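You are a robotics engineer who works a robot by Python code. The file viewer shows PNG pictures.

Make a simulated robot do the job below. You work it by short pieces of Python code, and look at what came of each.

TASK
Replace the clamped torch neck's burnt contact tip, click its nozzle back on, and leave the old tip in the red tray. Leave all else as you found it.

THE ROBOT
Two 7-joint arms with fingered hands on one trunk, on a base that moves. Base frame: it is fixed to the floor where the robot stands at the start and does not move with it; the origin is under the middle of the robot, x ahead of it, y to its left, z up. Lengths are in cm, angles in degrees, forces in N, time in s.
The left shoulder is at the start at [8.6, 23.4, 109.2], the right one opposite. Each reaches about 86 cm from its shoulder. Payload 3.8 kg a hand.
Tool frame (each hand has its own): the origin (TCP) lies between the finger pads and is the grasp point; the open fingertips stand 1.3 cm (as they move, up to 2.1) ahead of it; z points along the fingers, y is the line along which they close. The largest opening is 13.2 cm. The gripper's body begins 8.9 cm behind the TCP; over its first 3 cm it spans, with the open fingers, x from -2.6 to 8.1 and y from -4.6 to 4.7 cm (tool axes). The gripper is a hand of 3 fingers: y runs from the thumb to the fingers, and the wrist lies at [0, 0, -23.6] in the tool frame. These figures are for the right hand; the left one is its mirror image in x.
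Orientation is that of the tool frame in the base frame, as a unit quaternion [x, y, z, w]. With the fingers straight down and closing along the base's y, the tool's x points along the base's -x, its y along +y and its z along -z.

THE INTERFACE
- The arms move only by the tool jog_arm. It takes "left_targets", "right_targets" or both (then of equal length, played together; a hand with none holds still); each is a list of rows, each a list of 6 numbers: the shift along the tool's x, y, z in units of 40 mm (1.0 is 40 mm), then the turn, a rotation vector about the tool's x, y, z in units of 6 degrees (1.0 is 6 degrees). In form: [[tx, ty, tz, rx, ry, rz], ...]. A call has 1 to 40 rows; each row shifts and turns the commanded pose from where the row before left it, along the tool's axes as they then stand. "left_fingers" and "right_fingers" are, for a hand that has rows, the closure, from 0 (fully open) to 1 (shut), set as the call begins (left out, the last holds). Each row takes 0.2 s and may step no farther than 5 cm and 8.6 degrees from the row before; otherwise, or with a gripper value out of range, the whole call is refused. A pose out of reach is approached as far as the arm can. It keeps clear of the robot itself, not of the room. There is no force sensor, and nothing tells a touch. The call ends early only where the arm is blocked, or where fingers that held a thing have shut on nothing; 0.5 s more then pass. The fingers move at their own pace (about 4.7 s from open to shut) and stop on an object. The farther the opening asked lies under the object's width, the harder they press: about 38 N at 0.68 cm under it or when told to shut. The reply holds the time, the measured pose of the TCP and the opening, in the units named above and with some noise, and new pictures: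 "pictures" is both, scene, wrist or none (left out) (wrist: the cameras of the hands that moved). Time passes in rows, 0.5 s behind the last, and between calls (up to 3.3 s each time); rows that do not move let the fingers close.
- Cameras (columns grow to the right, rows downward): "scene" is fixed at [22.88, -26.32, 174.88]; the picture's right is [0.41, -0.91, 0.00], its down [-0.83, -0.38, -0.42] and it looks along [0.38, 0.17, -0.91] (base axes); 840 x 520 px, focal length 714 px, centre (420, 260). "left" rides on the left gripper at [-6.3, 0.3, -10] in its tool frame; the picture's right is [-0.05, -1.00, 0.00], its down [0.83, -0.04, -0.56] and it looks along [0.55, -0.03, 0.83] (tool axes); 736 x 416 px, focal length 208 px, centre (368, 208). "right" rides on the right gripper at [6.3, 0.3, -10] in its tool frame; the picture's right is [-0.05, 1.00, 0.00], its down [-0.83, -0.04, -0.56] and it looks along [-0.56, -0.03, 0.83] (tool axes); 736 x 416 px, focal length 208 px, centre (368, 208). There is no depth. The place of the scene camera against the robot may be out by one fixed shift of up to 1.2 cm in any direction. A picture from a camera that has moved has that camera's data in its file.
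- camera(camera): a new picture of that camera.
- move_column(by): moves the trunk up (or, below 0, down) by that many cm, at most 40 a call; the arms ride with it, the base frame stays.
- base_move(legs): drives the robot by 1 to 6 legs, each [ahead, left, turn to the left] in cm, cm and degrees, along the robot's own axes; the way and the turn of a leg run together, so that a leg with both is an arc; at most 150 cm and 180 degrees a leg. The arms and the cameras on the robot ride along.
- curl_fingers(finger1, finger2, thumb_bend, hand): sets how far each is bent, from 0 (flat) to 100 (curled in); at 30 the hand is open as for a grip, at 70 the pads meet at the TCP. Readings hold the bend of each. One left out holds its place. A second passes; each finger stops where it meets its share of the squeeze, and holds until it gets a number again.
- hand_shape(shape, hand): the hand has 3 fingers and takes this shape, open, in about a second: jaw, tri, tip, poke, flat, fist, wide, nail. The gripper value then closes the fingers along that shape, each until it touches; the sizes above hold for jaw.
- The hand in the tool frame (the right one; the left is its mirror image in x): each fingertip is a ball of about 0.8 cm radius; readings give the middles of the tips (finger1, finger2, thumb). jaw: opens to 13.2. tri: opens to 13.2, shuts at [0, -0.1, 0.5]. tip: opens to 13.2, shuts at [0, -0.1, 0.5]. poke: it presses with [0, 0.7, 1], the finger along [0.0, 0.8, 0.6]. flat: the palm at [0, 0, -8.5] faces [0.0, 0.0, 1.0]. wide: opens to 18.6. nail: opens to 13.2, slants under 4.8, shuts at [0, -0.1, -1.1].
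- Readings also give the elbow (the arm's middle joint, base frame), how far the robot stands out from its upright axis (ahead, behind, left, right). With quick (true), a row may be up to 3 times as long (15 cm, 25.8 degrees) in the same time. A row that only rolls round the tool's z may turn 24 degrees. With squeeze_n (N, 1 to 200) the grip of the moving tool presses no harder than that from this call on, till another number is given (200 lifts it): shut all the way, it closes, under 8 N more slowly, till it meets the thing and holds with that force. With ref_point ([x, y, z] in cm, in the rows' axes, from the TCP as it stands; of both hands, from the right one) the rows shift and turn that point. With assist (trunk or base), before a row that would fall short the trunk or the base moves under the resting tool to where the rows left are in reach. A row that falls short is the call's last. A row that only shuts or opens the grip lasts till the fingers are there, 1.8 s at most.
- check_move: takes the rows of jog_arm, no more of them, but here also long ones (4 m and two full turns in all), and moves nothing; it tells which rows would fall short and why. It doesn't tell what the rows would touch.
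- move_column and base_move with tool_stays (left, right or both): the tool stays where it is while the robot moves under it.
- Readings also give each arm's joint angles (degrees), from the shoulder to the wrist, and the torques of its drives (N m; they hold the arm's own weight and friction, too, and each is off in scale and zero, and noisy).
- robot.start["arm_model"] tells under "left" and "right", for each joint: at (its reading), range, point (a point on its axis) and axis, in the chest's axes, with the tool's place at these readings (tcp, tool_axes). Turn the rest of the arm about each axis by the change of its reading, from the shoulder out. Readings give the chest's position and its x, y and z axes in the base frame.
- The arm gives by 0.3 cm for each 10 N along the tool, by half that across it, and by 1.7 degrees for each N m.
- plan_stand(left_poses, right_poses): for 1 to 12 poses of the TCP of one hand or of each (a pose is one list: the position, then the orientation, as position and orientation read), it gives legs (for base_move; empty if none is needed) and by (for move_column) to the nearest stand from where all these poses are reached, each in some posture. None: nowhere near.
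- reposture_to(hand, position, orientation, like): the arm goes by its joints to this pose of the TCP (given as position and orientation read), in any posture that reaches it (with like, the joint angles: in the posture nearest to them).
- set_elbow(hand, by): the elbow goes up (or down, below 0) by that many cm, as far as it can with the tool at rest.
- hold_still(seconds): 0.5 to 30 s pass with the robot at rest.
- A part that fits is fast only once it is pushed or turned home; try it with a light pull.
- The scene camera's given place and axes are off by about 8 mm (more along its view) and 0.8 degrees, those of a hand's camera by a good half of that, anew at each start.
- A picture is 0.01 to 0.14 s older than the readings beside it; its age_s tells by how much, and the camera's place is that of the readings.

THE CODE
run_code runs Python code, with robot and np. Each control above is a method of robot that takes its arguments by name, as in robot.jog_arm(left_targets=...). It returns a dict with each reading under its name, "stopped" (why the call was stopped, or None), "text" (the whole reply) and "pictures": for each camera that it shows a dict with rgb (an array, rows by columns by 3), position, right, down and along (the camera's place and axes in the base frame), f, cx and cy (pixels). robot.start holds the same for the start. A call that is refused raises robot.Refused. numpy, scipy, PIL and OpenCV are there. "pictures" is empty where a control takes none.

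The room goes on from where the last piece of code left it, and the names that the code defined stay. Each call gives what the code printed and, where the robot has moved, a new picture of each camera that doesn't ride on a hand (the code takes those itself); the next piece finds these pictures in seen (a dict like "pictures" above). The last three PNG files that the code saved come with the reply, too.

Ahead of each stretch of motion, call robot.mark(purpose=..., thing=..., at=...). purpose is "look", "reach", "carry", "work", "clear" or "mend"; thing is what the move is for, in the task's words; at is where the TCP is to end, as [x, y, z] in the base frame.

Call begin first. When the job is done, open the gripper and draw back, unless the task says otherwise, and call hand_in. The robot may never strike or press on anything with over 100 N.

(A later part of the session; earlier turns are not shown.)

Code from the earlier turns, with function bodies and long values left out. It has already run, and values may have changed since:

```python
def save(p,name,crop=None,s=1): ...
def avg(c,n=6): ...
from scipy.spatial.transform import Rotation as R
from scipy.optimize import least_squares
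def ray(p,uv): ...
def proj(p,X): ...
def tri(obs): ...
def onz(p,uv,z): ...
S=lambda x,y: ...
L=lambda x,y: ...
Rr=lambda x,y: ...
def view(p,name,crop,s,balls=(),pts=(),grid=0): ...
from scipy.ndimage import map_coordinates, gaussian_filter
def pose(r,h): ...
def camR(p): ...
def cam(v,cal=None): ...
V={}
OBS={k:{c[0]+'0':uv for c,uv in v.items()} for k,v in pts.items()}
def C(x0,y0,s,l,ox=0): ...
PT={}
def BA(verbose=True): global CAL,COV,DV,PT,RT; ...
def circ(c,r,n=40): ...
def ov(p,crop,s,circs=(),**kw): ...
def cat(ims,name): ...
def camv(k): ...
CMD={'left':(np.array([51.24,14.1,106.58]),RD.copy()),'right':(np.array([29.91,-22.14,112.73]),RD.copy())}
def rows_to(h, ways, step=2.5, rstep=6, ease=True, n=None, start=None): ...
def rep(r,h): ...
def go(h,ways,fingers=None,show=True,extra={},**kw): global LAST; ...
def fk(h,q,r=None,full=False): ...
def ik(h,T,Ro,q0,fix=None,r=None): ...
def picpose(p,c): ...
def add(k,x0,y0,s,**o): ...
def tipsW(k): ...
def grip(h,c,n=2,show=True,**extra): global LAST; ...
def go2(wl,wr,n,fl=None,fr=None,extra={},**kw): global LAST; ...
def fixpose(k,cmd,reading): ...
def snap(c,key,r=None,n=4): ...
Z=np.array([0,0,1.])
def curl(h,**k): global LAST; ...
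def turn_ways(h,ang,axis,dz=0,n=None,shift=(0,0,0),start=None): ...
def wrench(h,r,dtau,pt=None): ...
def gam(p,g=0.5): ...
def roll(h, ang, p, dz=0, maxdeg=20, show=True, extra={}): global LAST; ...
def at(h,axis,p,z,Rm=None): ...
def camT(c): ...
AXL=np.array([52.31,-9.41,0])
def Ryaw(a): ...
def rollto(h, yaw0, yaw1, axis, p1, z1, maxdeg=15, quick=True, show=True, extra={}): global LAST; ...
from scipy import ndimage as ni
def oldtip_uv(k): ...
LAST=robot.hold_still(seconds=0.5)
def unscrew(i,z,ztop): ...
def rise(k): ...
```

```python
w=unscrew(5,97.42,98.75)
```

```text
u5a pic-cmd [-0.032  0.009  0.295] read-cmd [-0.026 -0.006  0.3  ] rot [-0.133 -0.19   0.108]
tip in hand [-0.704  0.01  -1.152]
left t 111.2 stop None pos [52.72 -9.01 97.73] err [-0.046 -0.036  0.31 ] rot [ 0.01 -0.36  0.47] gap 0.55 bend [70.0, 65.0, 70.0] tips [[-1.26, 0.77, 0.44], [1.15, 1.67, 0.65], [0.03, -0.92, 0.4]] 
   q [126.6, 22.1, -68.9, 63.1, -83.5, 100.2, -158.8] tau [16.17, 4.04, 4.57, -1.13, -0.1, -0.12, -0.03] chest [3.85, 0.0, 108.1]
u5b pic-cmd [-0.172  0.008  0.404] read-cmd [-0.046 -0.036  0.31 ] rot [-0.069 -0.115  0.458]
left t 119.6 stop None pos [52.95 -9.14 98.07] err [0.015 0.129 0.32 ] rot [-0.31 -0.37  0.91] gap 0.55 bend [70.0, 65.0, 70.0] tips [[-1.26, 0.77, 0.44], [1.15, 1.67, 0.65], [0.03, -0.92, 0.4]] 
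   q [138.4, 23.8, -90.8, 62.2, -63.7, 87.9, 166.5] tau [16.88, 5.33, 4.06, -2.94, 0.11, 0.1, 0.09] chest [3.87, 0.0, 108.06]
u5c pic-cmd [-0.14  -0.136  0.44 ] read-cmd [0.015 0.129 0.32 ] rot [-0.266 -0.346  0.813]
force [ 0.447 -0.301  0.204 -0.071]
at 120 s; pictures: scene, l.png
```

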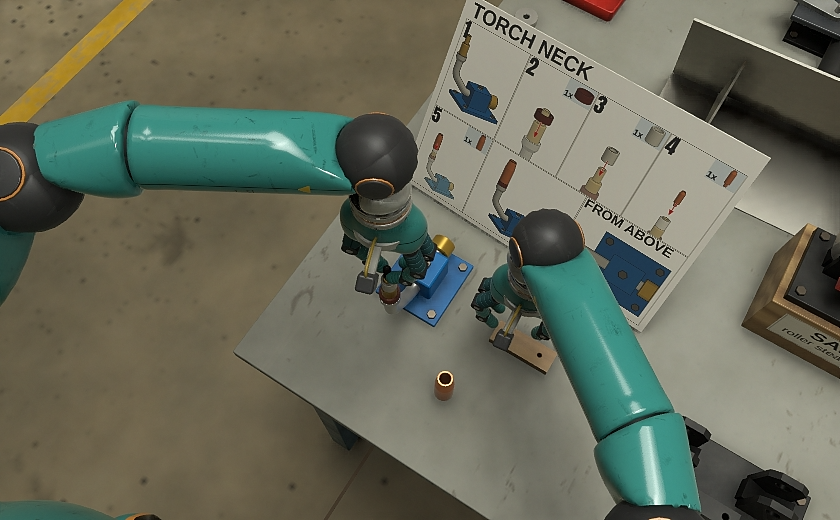

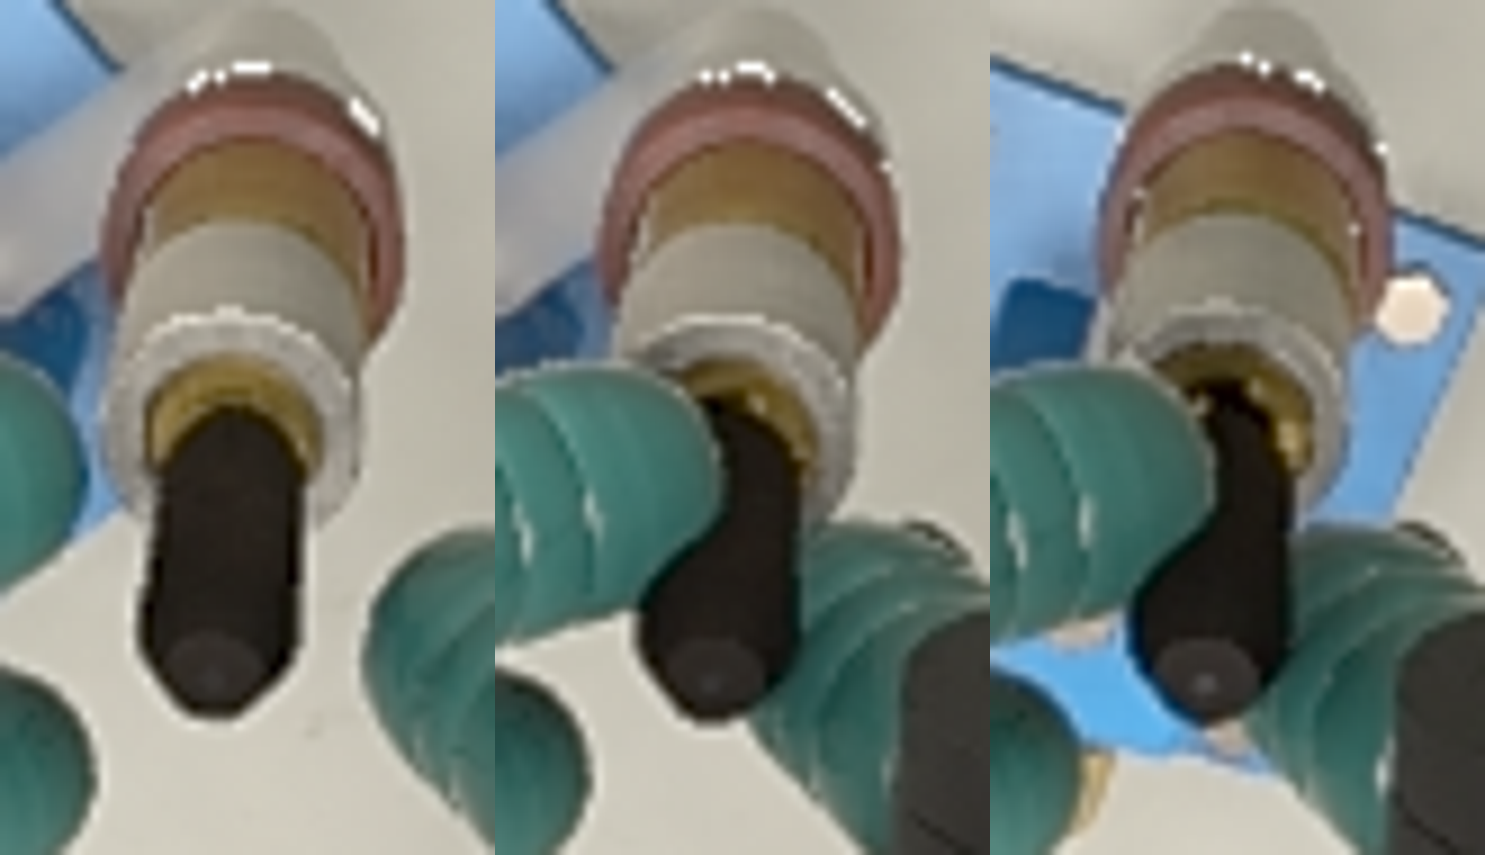

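```python
def rebase(h,k,r=None):
    r=r or LAST;T,Rm=picpose(V[k]['raw'],h);T2,R2=pose(r,h);CMD[h]=((T+T2)/2,R.from_matrix([Rm,Rm,R2]).mean().as_matrix())
rebase('left','u5c')
park=(np.array([54,9.3,96.5]),Ryaw(168))
pc=cam(dict(V['u5c'],pose=park));print(proj(pc,AXL+95.6*Z),proj(pc,AXL+99*Z),proj(pc,AXL+91.5*Z))
robot.mark(purpose='carry',thing='burnt contact tip',at=[54,9.3,96.5])
T=CMD['left'][0]
r=go('left',[T+[0,0,1.5]],n=4)
snap('left','l40');snap('scene','s40')
cat([ov(gam(camv(k),0.6),(325,115,395,220),9) for k in('u5c','l40')],'l.png')
```

```text
[ 57.614 212.948] [-27.507 252.734] [121.348 183.159]
left t 120.6 stop None pos [52.91 -9.2  99.45] err [ 0.037  0.073 -0.18 ] rot [-0.03 -0.02 -0.18] gap 0.55 bend [70.0, 65.0, 70.0] tips [[-1.26, 0.77, 0.44], [1.15, 1.67, 0.65], [0.03, -0.92, 0.4]] 
   q [139.5, 23.9, -90.2, 61.0, -63.1, 89.4, 165.6] tau [17.09, 4.91, 4.44, -3.0, 0.05, 0.07, 0.03] chest [3.87, 0.0, 108.06]
l40 pic-cmd [-0.066  0.167  0.108] read-cmd [ 0.037  0.073 -0.18 ] rot [ 0.009  0.029 -0.209]
at 121 s; pictures: scene, l.png
```

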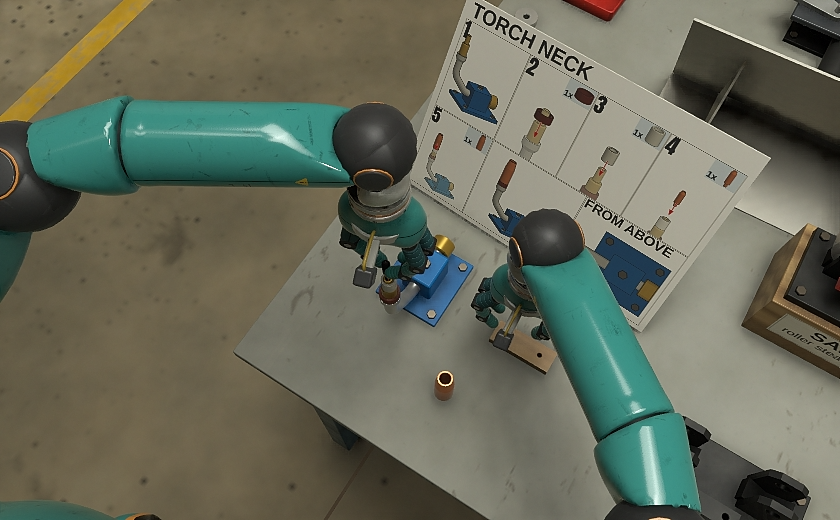

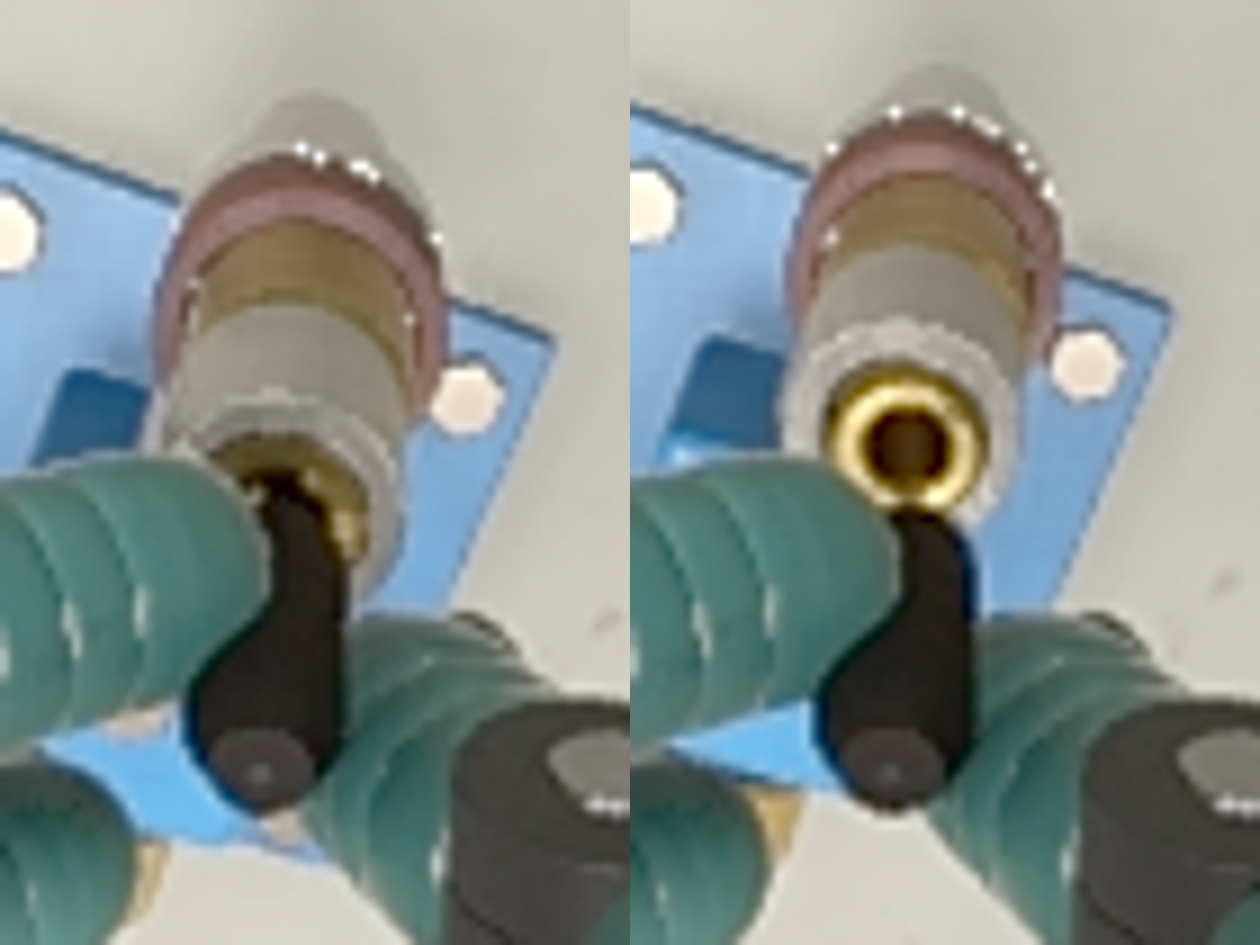

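```python
park=(np.array([53.5,9.3,97.0]),Ryaw(162))
PR=np.array([0.63,0.03,0]);NT=PT['tip_top'].copy()
snap('right','r40')
print(LAST['right_position'],CMD['right'][0])
p=cam(V['r40']);print(proj(p,NT))
tgt=at('right',NT,PR,81.25);print(tgt)
T=CMD['left'][0]
r=go2([(T+[0.1,4,0.3],Ryaw(184)),park],[tgt+[0,0,2.2],tgt],n=11,fr=0.87)
snap('right','r41');snap('left','l41')
cs=[(NT,0.29),(NT-0.5*Z,0.475),(NT-2.58*Z,0.475)]
ov(camv('r41'),(310,135,430,245),9,cs,balls=tipsW('r41'),pts=list(PT.values())).save('r.png')
view(camv('l41'),'l.png',(0,0,736,416),2,pts=list(PT.values()))
```

```text
r40 pic-cmd [ 0.09  -0.057  0.106] read-cmd [ 0.16 -0.02  0.09] rot [0.104 0.122 0.228]
[57.66, -25.12, 85.59] [ 57.5 -25.1  85.5]
[380.143 180.493]
[ 58.133 -24.64   81.25 ]
left t 123.2 stop None pos [53.58  9.45 97.06] err [0.08 0.15 0.06] rot [ 0.02  0.11 -0.42] gap 0.55 bend [70.0, 65.0, 70.0] tips [[-1.26, 0.77, 0.44], [1.15, 1.67, 0.65], [0.03, -0.92, 0.4]] 
   q [132.2, 54.1, -90.3, 88.7, -68.6, 86.9, 132.6] tau [15.48, 2.24, 5.95, -2.06, 0.0, 0.03, 0.09] chest [3.85, 0.01, 108.12]
right t 123.2 stop None pos [ 58.07 -24.77  81.27] err [-0.063 -0.13   0.02 ] rot [0.   0.11 0.11] gap 1.78 bend [65.0, 65.0, 64.0] tips [[1.21, 1.68, 0.5], [-1.25, 1.7, 0.49], [0.02, -1.81, 0.39]] 
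   q [106.4, 65.1, -84.1, 85.0, -84.2, 78.3, 132.8] tau [17.03, 5.94, 5.28, -0.56, -0.01, 0.06, -0.01] chest [3.85, 0.01, 108.12]
r41 pic-cmd [-0.012 -0.073  0.079] read-cmd [-0.063 -0.13   0.02 ] rot [-0.     0.282  0.158]
l41 pic-cmd [ 0.084  0.077 -0.082] read-cmd [0.08 0.15 0.06] rot [ 0.061  0.192 -0.373]
at 123 s; pictures: scene, r.png, l.png
```

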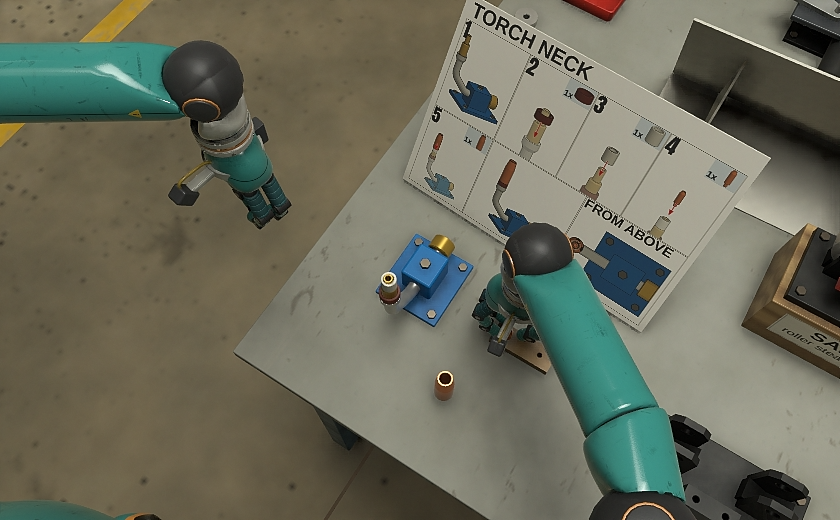

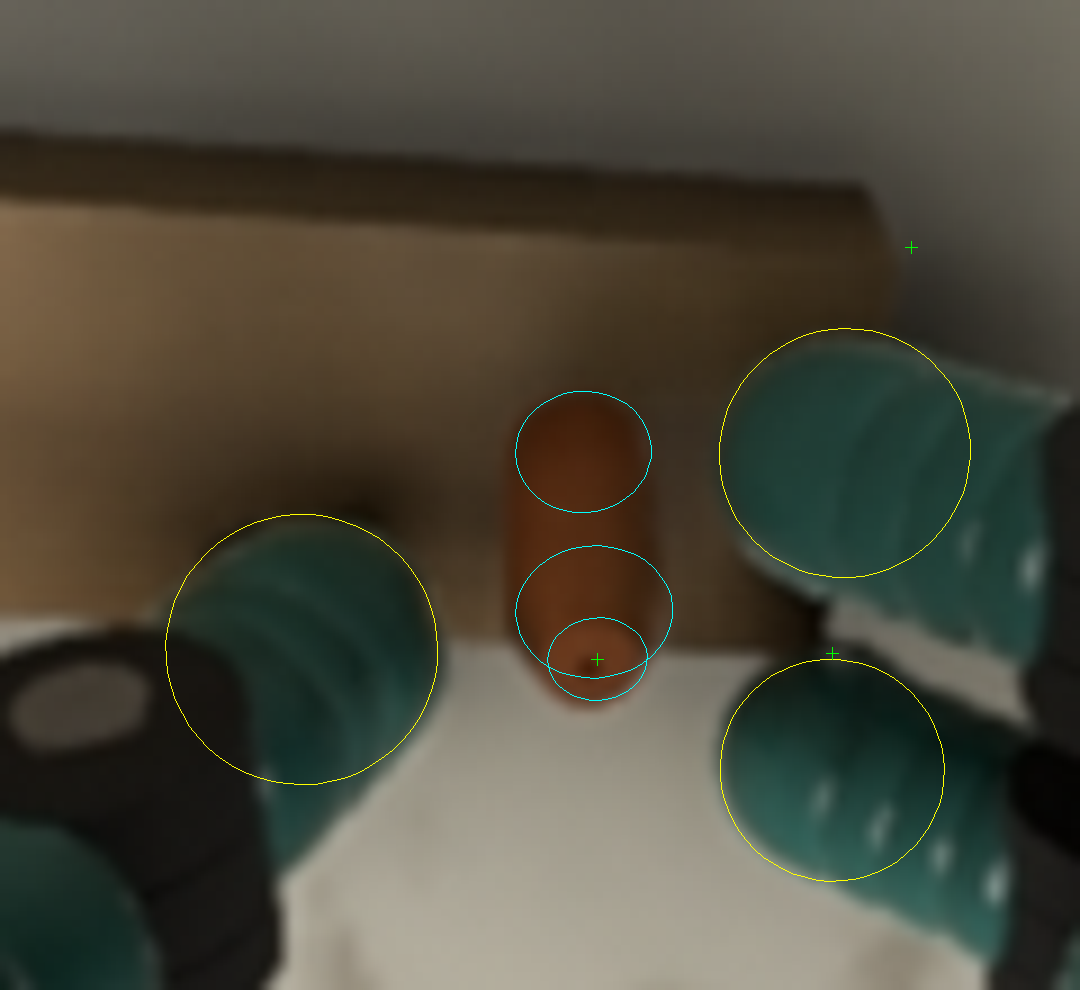

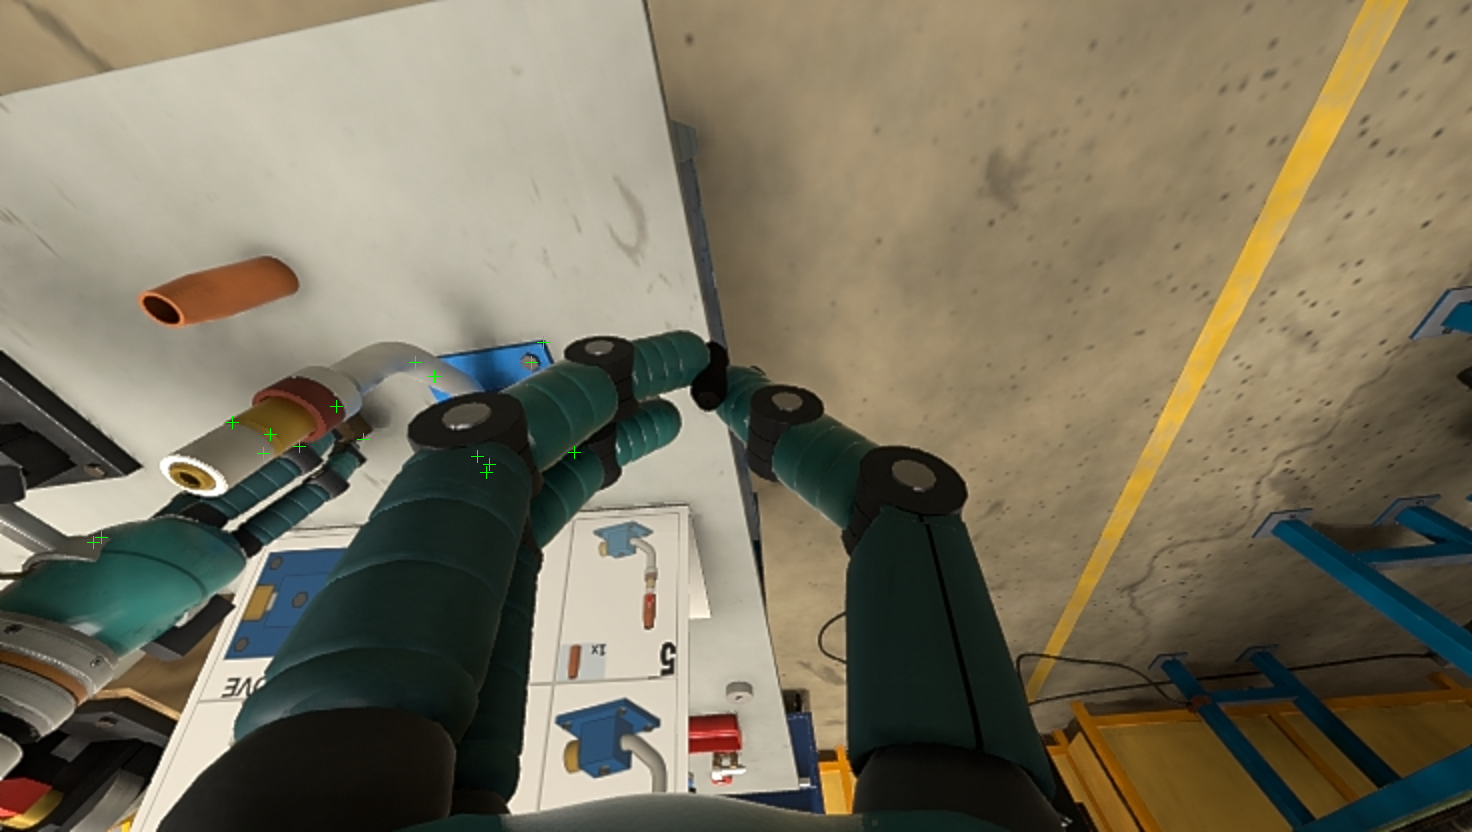

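```python
print(onz(camT('right'),(310+588/9,135+668/9),V['r41']['pose'][0][2]-NT[2]))
robot.mark(purpose='reach',thing='new contact tip',at=[float(x) for x in tgt])
r=curl('right',finger1=74,thumb_bend=71)
snap('right','r42')
tr0=np.array([17.0,6.2,5.26,-0.65,-0.05,0.02,0.0])
print(wrench('right',r,np.array(r['right_joint torques'])-tr0))
cat([ov(gam(camv(k),0.7),(340,150,410,230),10) for k in('r41','r42')],'r.png')
```

```text
[ 0.557  0.035 -0.754]
right t 124.4 stop None pos [ 58.06 -24.8   81.32] err [-0.073 -0.16   0.07 ] rot [0.   0.11 0.11] gap 0.5 bend [70.0, 65.0, 70.0] tips [[1.12, 0.82, 0.28], [-1.25, 1.7, 0.49], [-0.05, -0.77, 0.5]] 
   q [106.5, 65.1, -84.1, 85.0, -84.2, 78.4, 132.8] tau [16.35, 5.37, 5.38, -0.34, 0.14, -0.22, -0.03] chest [3.85, -0.01, 108.12]
r42 pic-cmd [-0.013 -0.106  0.129] read-cmd [-0.073 -0.16   0.07 ] rot [-0.016  0.288  0.151]
[-0.172 -1.309  1.417 -0.028]
at 124 s; pictures: scene, r.png
```

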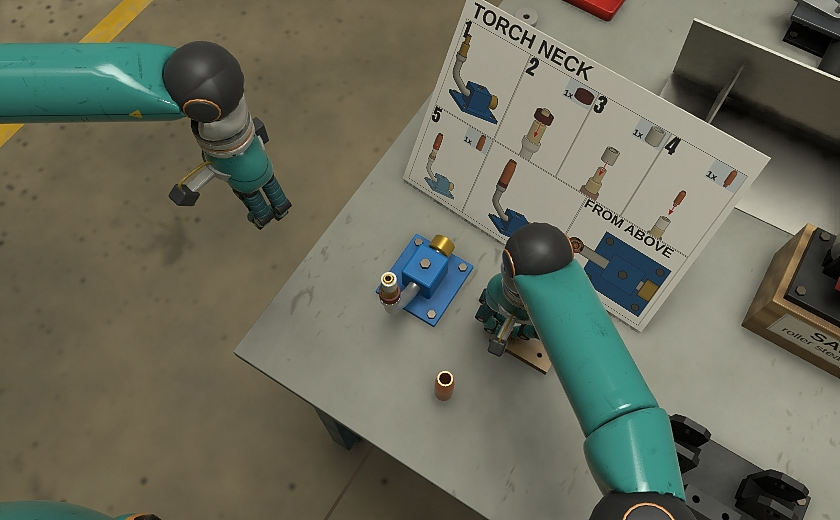

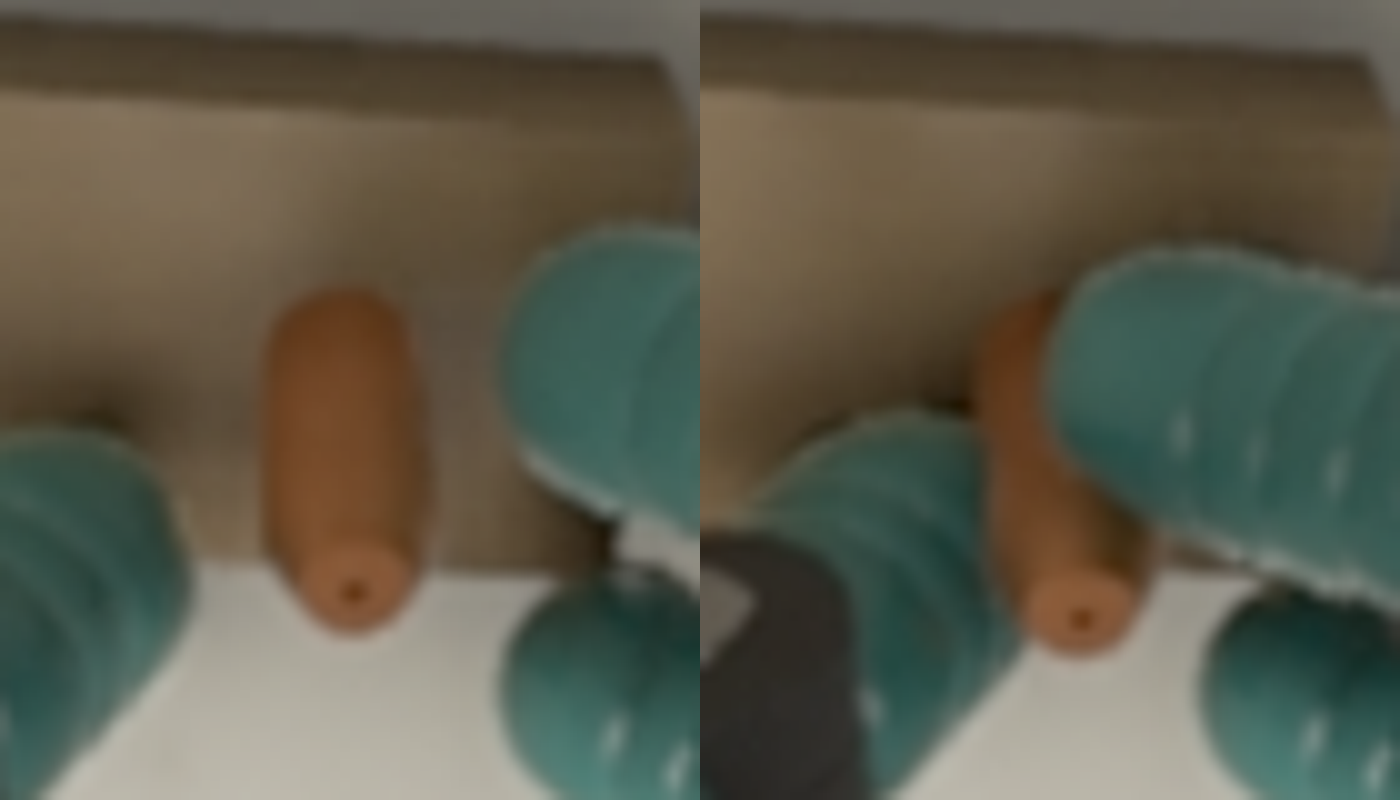

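```python
robot.mark(purpose='carry',thing='new contact tip',at=[52.8,-9.8,98.0])
T=CMD['right'][0]
r=go('right',[T+[0,-0.03,0.3],T+[0,-0.03,2.0]],n=5)
snap('right','r43');snap('left','l43')
print(wrench('right',r,np.array(r['right_joint torques'])-tr0))
cat([ov(gam(camv(k),0.7),(340,150,410,230),10) for k in('r42','r43')],'r.png')
```

```text
right t 125.7 stop None pos [ 58.17 -24.46  83.22] err [ 0.037  0.21  -0.03 ] rot [0.11 0.11 0.11] gap 0.49 bend [70.0, 65.0, 70.0] tips [[1.22, 0.89, 0.36], [-1.25, 1.7, 0.49], [-0.04, -0.78, 0.47]] 
   q [108.0, 65.8, -83.3, 85.3, -83.2, 80.5, 132.7] tau [17.54, 6.15, 5.59, -1.17, 0.05, 0.12, -0.07] chest [3.85, 0.0, 108.12]
r43 pic-cmd [ 0.044 -0.022  0.144] read-cmd [ 0.037  0.21  -0.03 ] rot [0.097 0.138 0.285]
l43 pic-cmd [ 0.101  0.036 -0.073] read-cmd [ 0.08  0.16 -0.16] rot [ 0.286  0.237 -0.188]
[ 0.549  0.007 -1.383 -0.06 ]
at 126 s; pictures: scene, r.png
```

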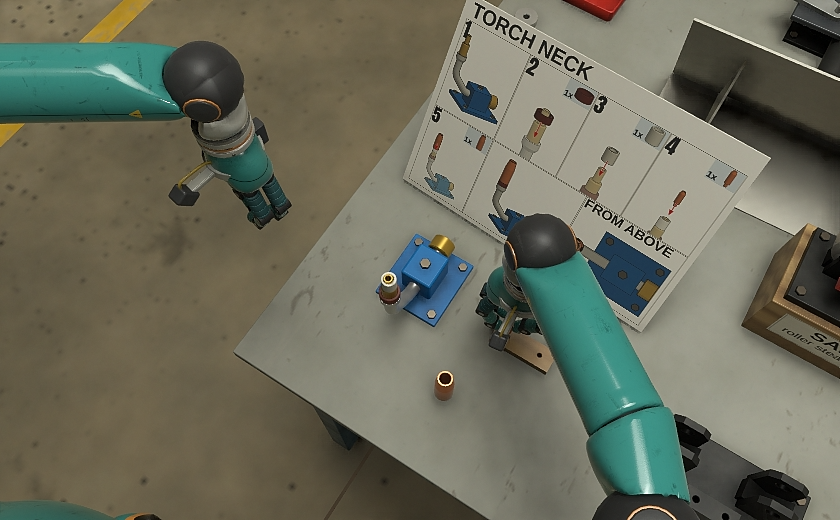

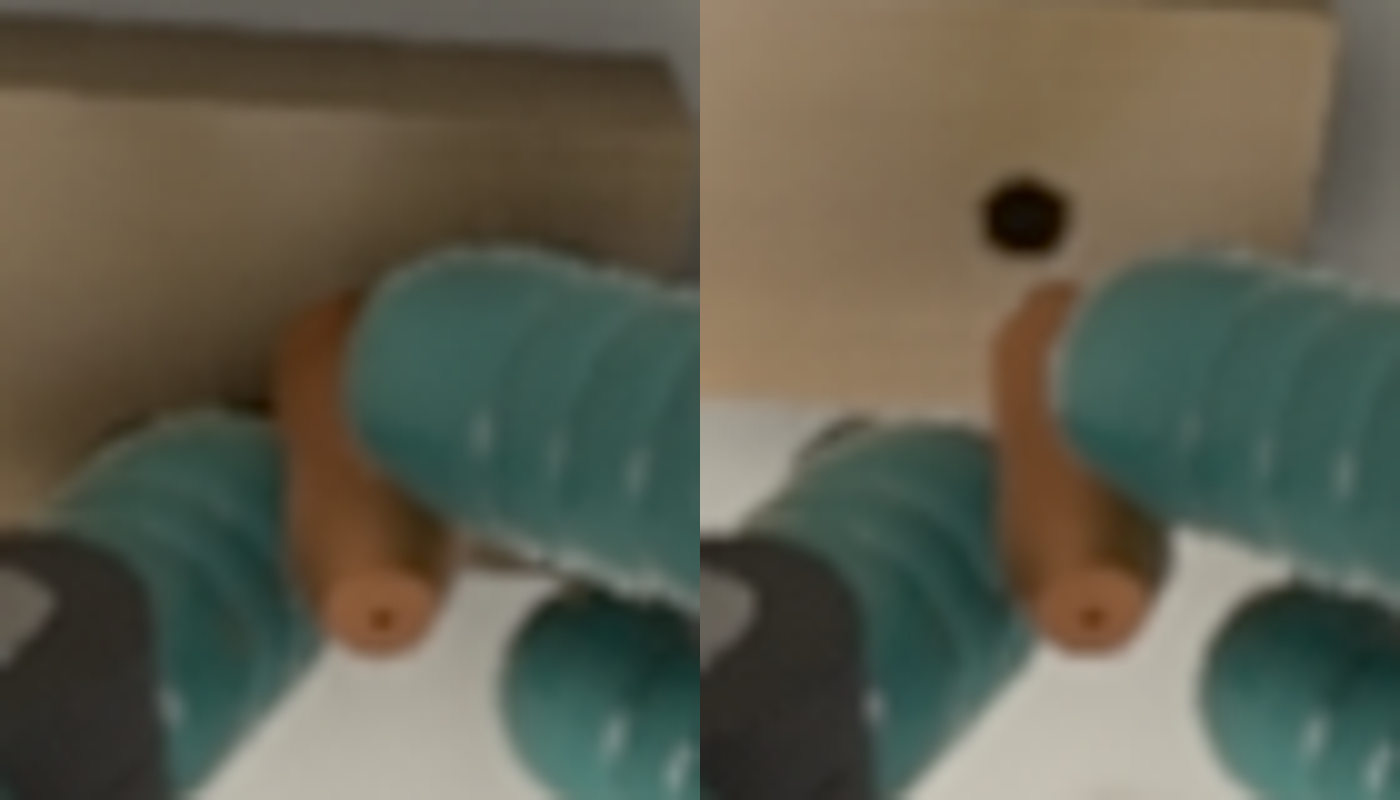

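```python
def run_poses(h,poses,extra={},fingers=None,show=True,check=False):
    global LAST
    rows=[];T,Rm=CMD[h]
    for Tn,Rn in poses:
        rows.append([float(x) for x in np.r_[Rm.T@(Tn-T)/4,np.degrees(R.from_matrix(Rm.T@Rn).as_rotvec())/6]]);T,Rm=np.array(Tn),Rn
    if check: print(robot.check_move(**{h+'_targets':rows})['text']);return
    a={h+'_targets':rows}
    if fingers is not None: a[h+'_fingers']=fingers
    r=robot.jog_arm(**a,**extra);CMD[h]=(T,Rm);LAST=r
    if show or r['stopped']: rep(r,h)
    return r
def bez(Ps,u):
    Ps=[np.array(p,float) for p in Ps]
    while len(Ps)>1: Ps=[a+(b-a)*u for a,b in zip(Ps,Ps[1:])]
    return Ps[0]
T,Rm=CMD['right'];CMD['right']=(T+[0,0,0.05],R.from_rotvec(np.radians([0.04,0.19,0.18])).as_matrix()@Rm)
T0=CMD['right'][0];T1=at('right',AXL,[0.45,0.2],99.2,Ryaw(318))
n=39;w=np.ones(n);w[0]=w[-1]=.5;u=np.cumsum(w)/w.sum()
poses=[(bez([T0,T0+[0,0,20],T1+[0,-3,4],T1],0.5*a+0.5*(3*a*a-2*a**3)),Ryaw(318*a)) for a in u]
print(np.array([p[0] for p in poses])[::4].round(1))
run_poses('right',poses,check=True)
```

```text
[[ 58.1 -24.7  83.7]
 [ 58.  -24.5  87.7]
 [ 57.7 -23.7  92.1]
 [ 57.  -22.2  96.1]
 [ 56.  -20.   99. ]
 [ 54.9 -17.4 100.7]
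 [ 53.9 -14.8 101.3]
 [ 53.1 -12.6 101. ]
 [ 52.7 -11.  100.3]
 [ 52.5 -10.1  99.5]]
every row is in reach
right fingertips at the last pose, as now bent (base frame): [[52.1, -8.3, 98.7], [54.5, -9.3, 98.6], [51.9, -10.4, 98.7]]
at 126 s; pictures: scene
```

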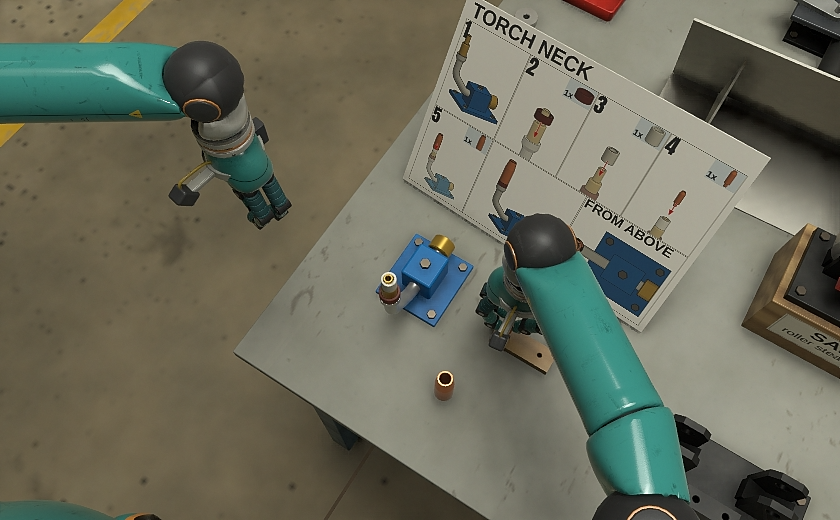

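```python
r=run_poses('right',poses)
snap('right','r44');snap('left','l44');snap('scene','s44')
ov(gam(camv('r44'),0.7),(325,115,435,230),10).save('r.png')
ov(gam(camv('l44'),0.7),(20,190,160,310),10).save('l.png')
ov(gam(camv('s44'),0.7),(355,240,425,320),12).save('s.png')
```

```text
right t 134.0 stop None pos [52.43 -9.83 99.13] err [-0.081  0.03  -0.07 ] rot [-0.23 -0.28 -0.09] gap 0.49 bend [70.0, 65.0, 70.0] tips [[1.22, 0.89, 0.36], [-1.25, 1.7, 0.49], [-0.04, -0.78, 0.47]] 
   q [118.5, 52.8, -64.8, 90.7, -79.8, 103.1, -161.5] tau [17.1, 5.51, 5.55, -0.85, 0.12, -0.07, -0.05] chest [3.85, 0.0, 108.13]
r44 pic-cmd [0.003 0.015 0.018] read-cmd [-0.081  0.03  -0.07 ] rot [-0.301 -0.319 -0.05 ]
l44 pic-cmd [ 0.102  0.026 -0.043] read-cmd [ 0.08  0.15 -0.13] rot [ 0.286  0.235 -0.187]
at 134 s; pictures: scene, r.png, l.png, s.png
```

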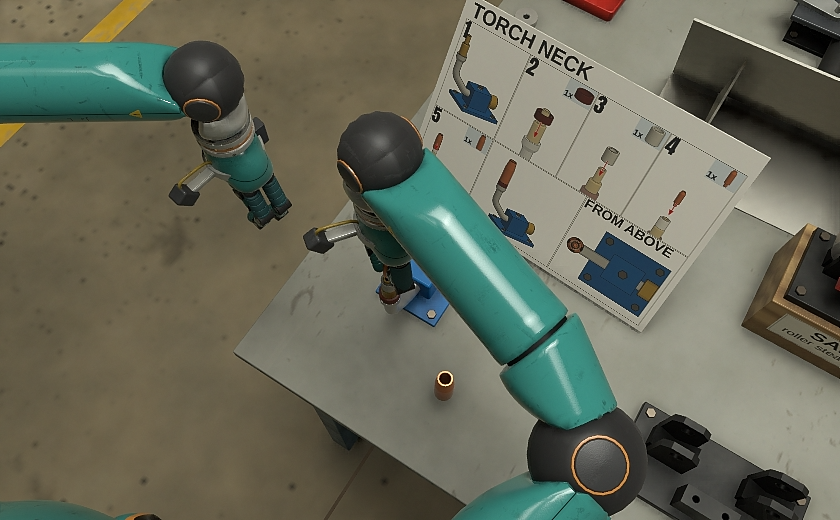

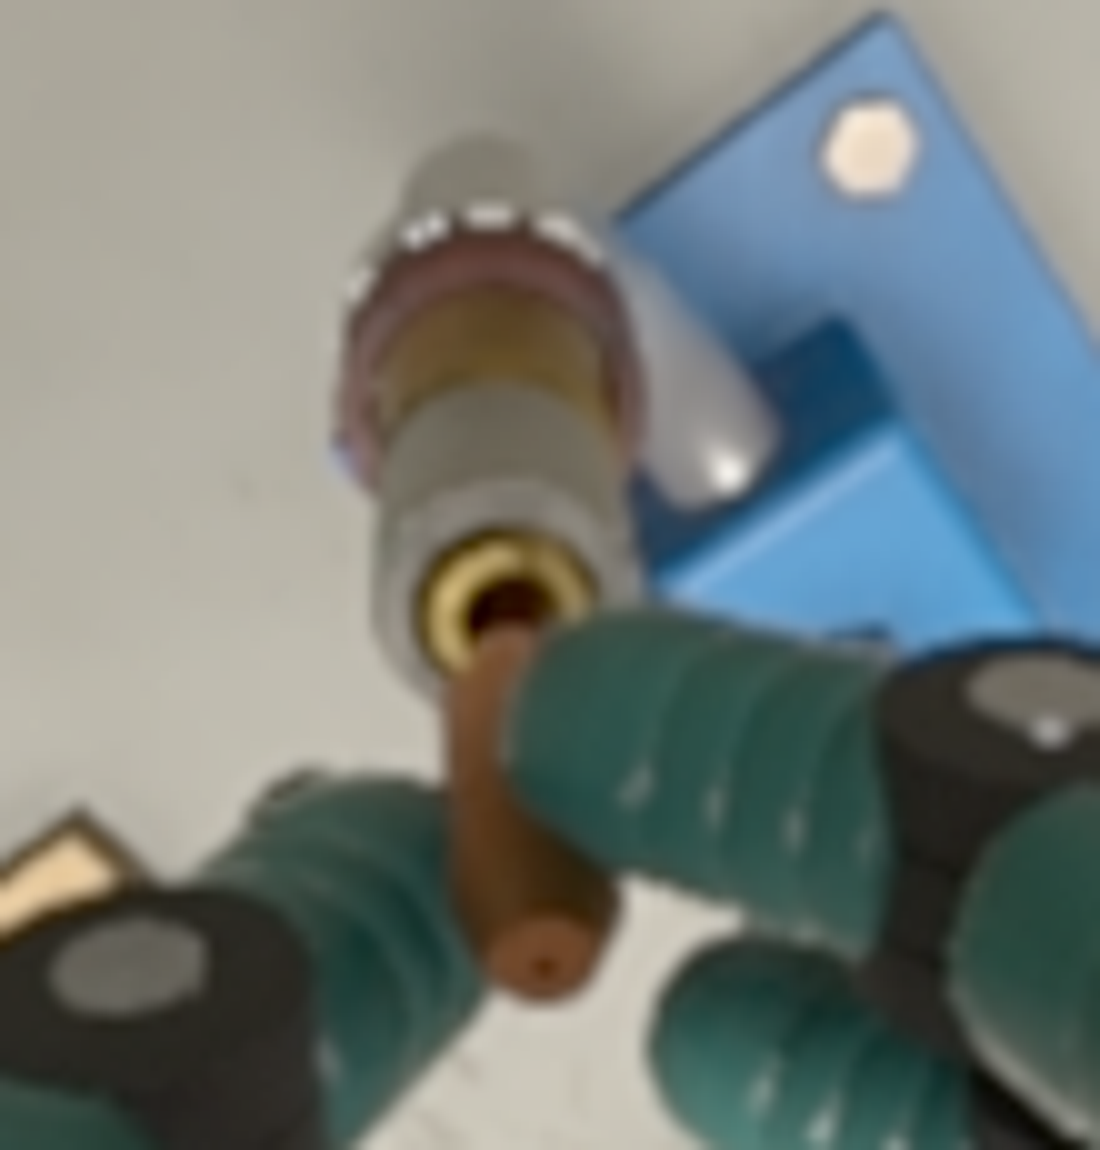

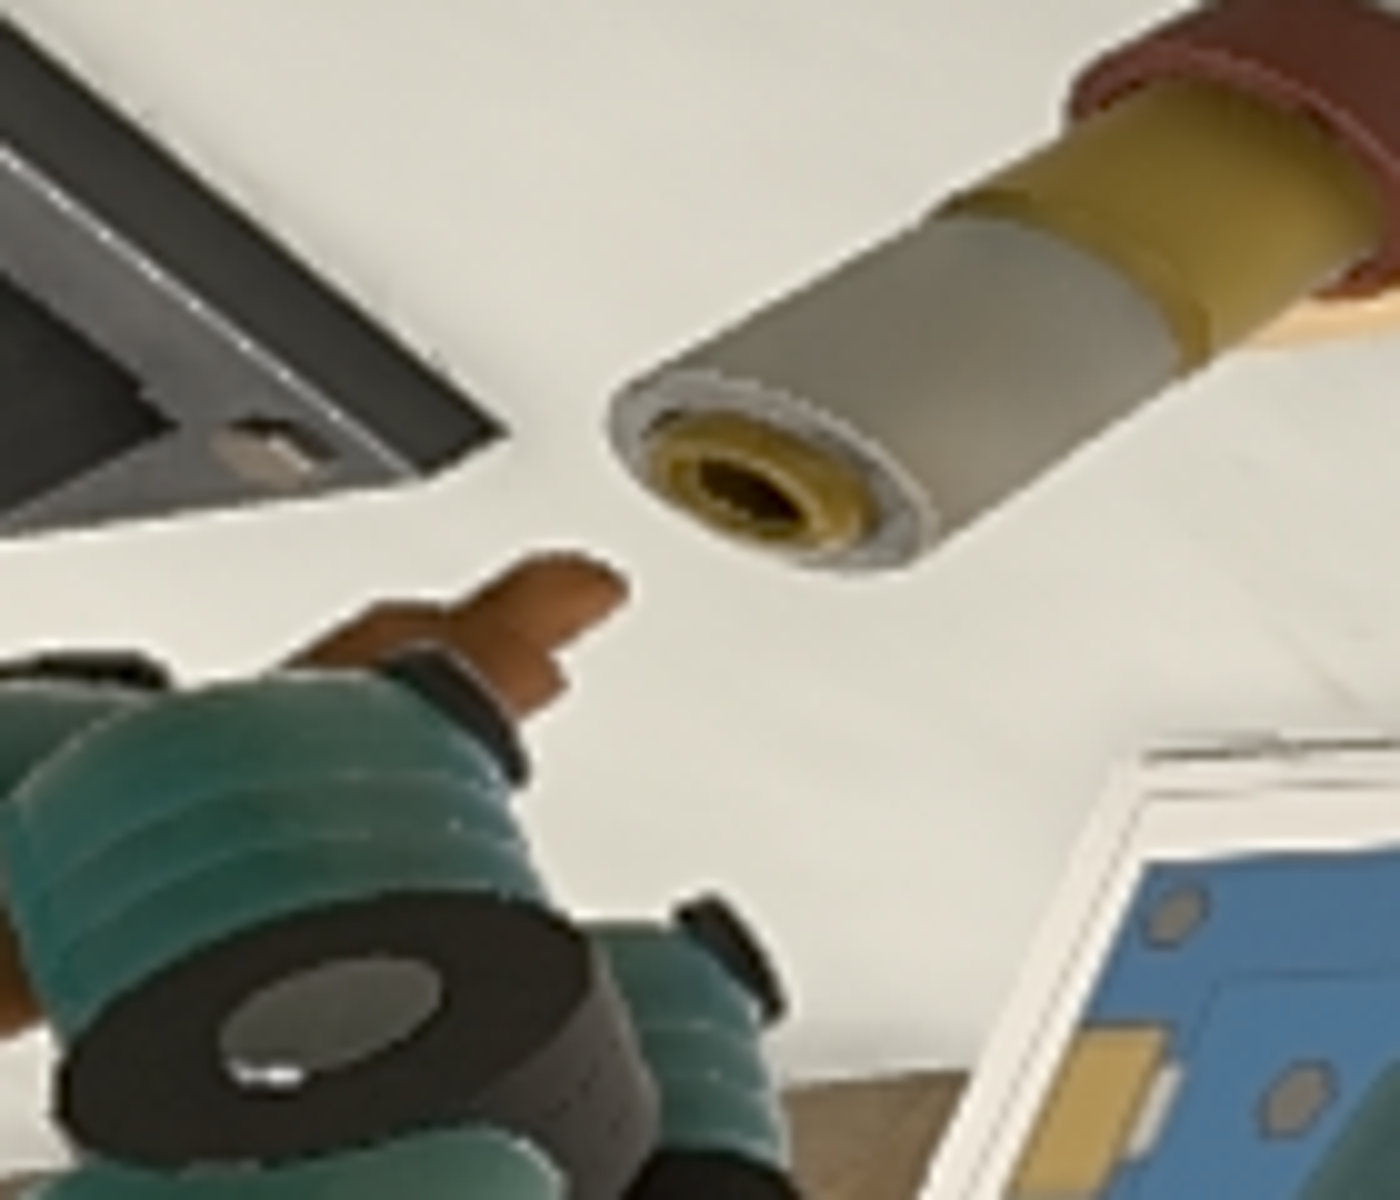

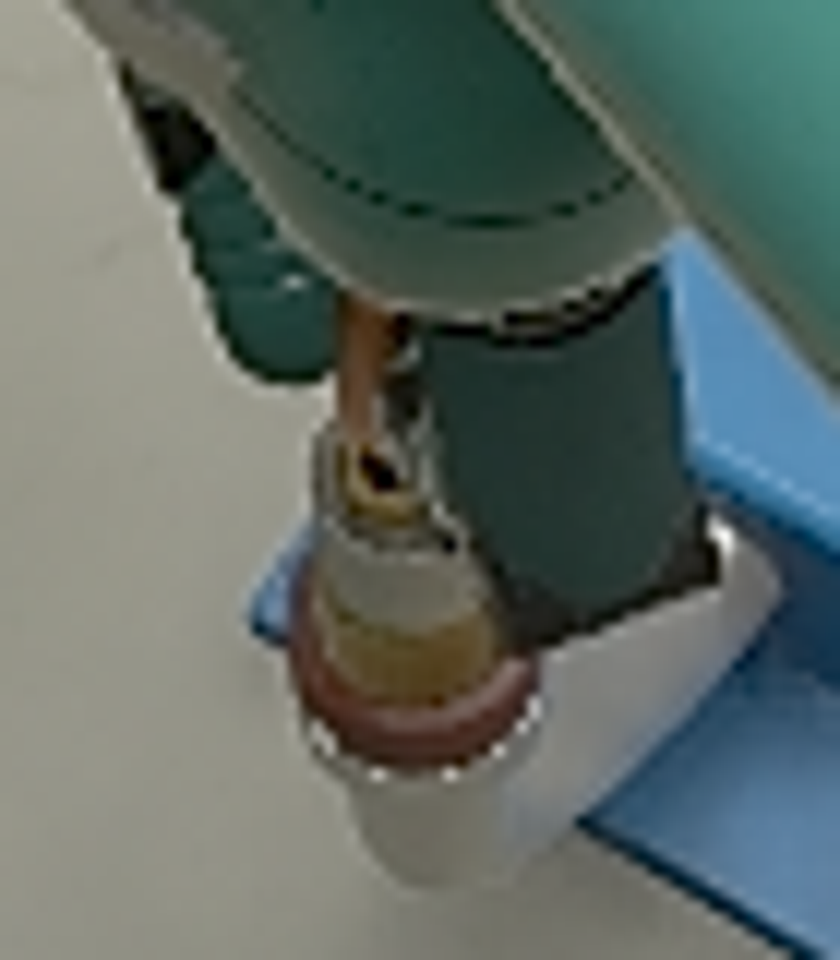

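```python
OBS['sock']={'r44':(375.9,176.9),'l44':(94.8,239.2),'l40':(355.9,164.6)}
H,e=tri([(cam(V[k]),uv) for k,uv in OBS['sock'].items()]);print(H,e);del OBS['sock']
H=np.array([52.30,-9.41,95.78])
def pin(k,X,uv):
    p=cam(V[k]);o,d=ray(p,uv);v=X-o;p['position']=o+(v-(v@d)*d);print(k,'shift',p['position']-o);return p
pr=pin('r44',H,(375.9,176.9));pl=pin('l44',H,(94.8,239.2))
Ls=lambda l:C(20,190,10,l);Rs=lambda l:C(325,115,10,l)
def side(p,uv,B,a):
    o,d=ray(p,uv);n=np.cross(d,a);return abs((o-B)@n)/np.linalg.norm(n)
def rim(p,uv,B,a):
    o,d=ray(p,uv);return np.linalg.norm(o+d*((B-o)@a)/(d@a)-B)
def f(x):
    B=x[:3];a=np.array([x[3],x[4],1]);a/=np.linalg.norm(a);rs,rb,ls=x[5:8];r=[]
    r+=[side(pl,uv,B,a)-rs for uv in Ls([(460,603),(490,581),(520,561),(565,641),(595,620),(620,603)])]
    r+=[(rim(pl,uv,B,a)-rs+0.02)*0.5 for uv in Ls([(580,553),(610,566),(629,585)])]
    r+=[side(pl,uv,B,a)-rb for uv in Ls([(290,660),(330,632),(365,608),(560,695),(545,705),(525,719),(5,1037),(30,1022)])]
    r+=[(rim(pl,uv,B+a*ls,a)-rb)*0.5 for uv in Ls([(400,602),(435,604),(563,670)])]
    r+=[side(pr,uv,B,a)-rb for uv in Rs([(444,700),(445,760),(447,830),(450,880),(622,900)])]
    r+=[rim(pr,uv,B,a)-rs+0.02 for uv in Rs([(508,625)])]
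    r+=list((proj(pr,B+a*(ls+2.58))-Rs([(544,966)])[0])/15)
    return r
s=least_squares(f,[52.3,-9.4,96.6,0,0,.29,.475,.7]);print(s.x,s.fun)
J=s.jac;print(np.sqrt(np.diag(np.linalg.inv(J.T@J)))*0.015)
B=s.x[:3];a=np.r_[s.x[3:5],1];a/=np.linalg.norm(a);print('stem-hole',B-H,'tilt',np.degrees(a[:2]))
```

```text
[52.318 -9.44  95.72 ] [0.04, 0.05, 0.01]
r44 shift [-0.032  0.011 -0.015]
l44 shift [ 0.036 -0.019  0.05 ]
[52.177 -9.239 96.767  0.006 -0.026  0.25   0.467  0.691] [-0.013  0.006  0.015  0.    -0.009 -0.014 -0.004 -0.003 -0.004 -0.027
 -0.006  0.01   0.023  0.024  0.028 -0.062 -0.057 -0.007  0.008  0.044
  0.027  0.019  0.005 -0.013  0.008  0.02  -0.048 -0.051]
[0.007 0.023 0.015 0.004 0.008 0.006 0.005 0.016]
stem-hole [-0.123  0.171  0.987] tilt [ 0.357 -1.515]
at 134 s; pictures: none, as the robot has not moved
```

```python
def edge(p,uv,nrm,w=3.0):
    # subpixel strongest colour edge along nrm
    nrm=np.array(nrm,float);nrm/=np.linalg.norm(nrm);t=np.linspace(-w,w,int(w*20)+1);tg=np.array([-nrm[1],nrm[0]]);prof=0
    for s_ in(-1,-.5,0,.5,1):
        q=np.array(uv)+t[:,None]*nrm+s_*tg
        prof=prof+np.array([map_coordinates(p['rgb'][:,:,c],[q[:,1]-.5,q[:,0]-.5],order=1) for c in range(3)])
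    g=np.linalg.norm(ni.gaussian_filter1d(prof,6,axis=1,order=1,mode='nearest'),axis=0)
    return np.array(uv)+t[np.argmax(g)]*nrm
for name,p in(('l',pl),('r',pr)):
    print(name,[proj(p,H+Z+0.1*e_)*10-proj(p,H+Z)*10 for e_ in np.eye(3)])
def tipcirc(B,a,rs=.27,rb=.47,ls=.69): return [(B,rs),(B+a*ls,rs),(B+a*ls,rb),(B+a*(ls+2.08),rb),(B+a*(ls+2.58),.29),(H,.33),(H,.56),(H-4.23*Z,1.35)]
ov(gam(pl,0.7),(15,190,160,310),10,tipcirc(B,a)).save('l.png')
cat([ov(gam(pr,0.7),(350,130,405,225),12,tipcirc(B,a)),ov(gam(camv('s44'),0.7),(370,255,410,310),18,tipcirc(B,a))],'r.png')
```

```text
l [array([15.212, 10.489]), array([11.777, -3.068]), array([-17.461,  10.914])]
r [array([10.532,  9.532]), array([11.058, -9.675]), array([0.597, 7.243])]
at 134 s; pictures: l.png, r.png
```

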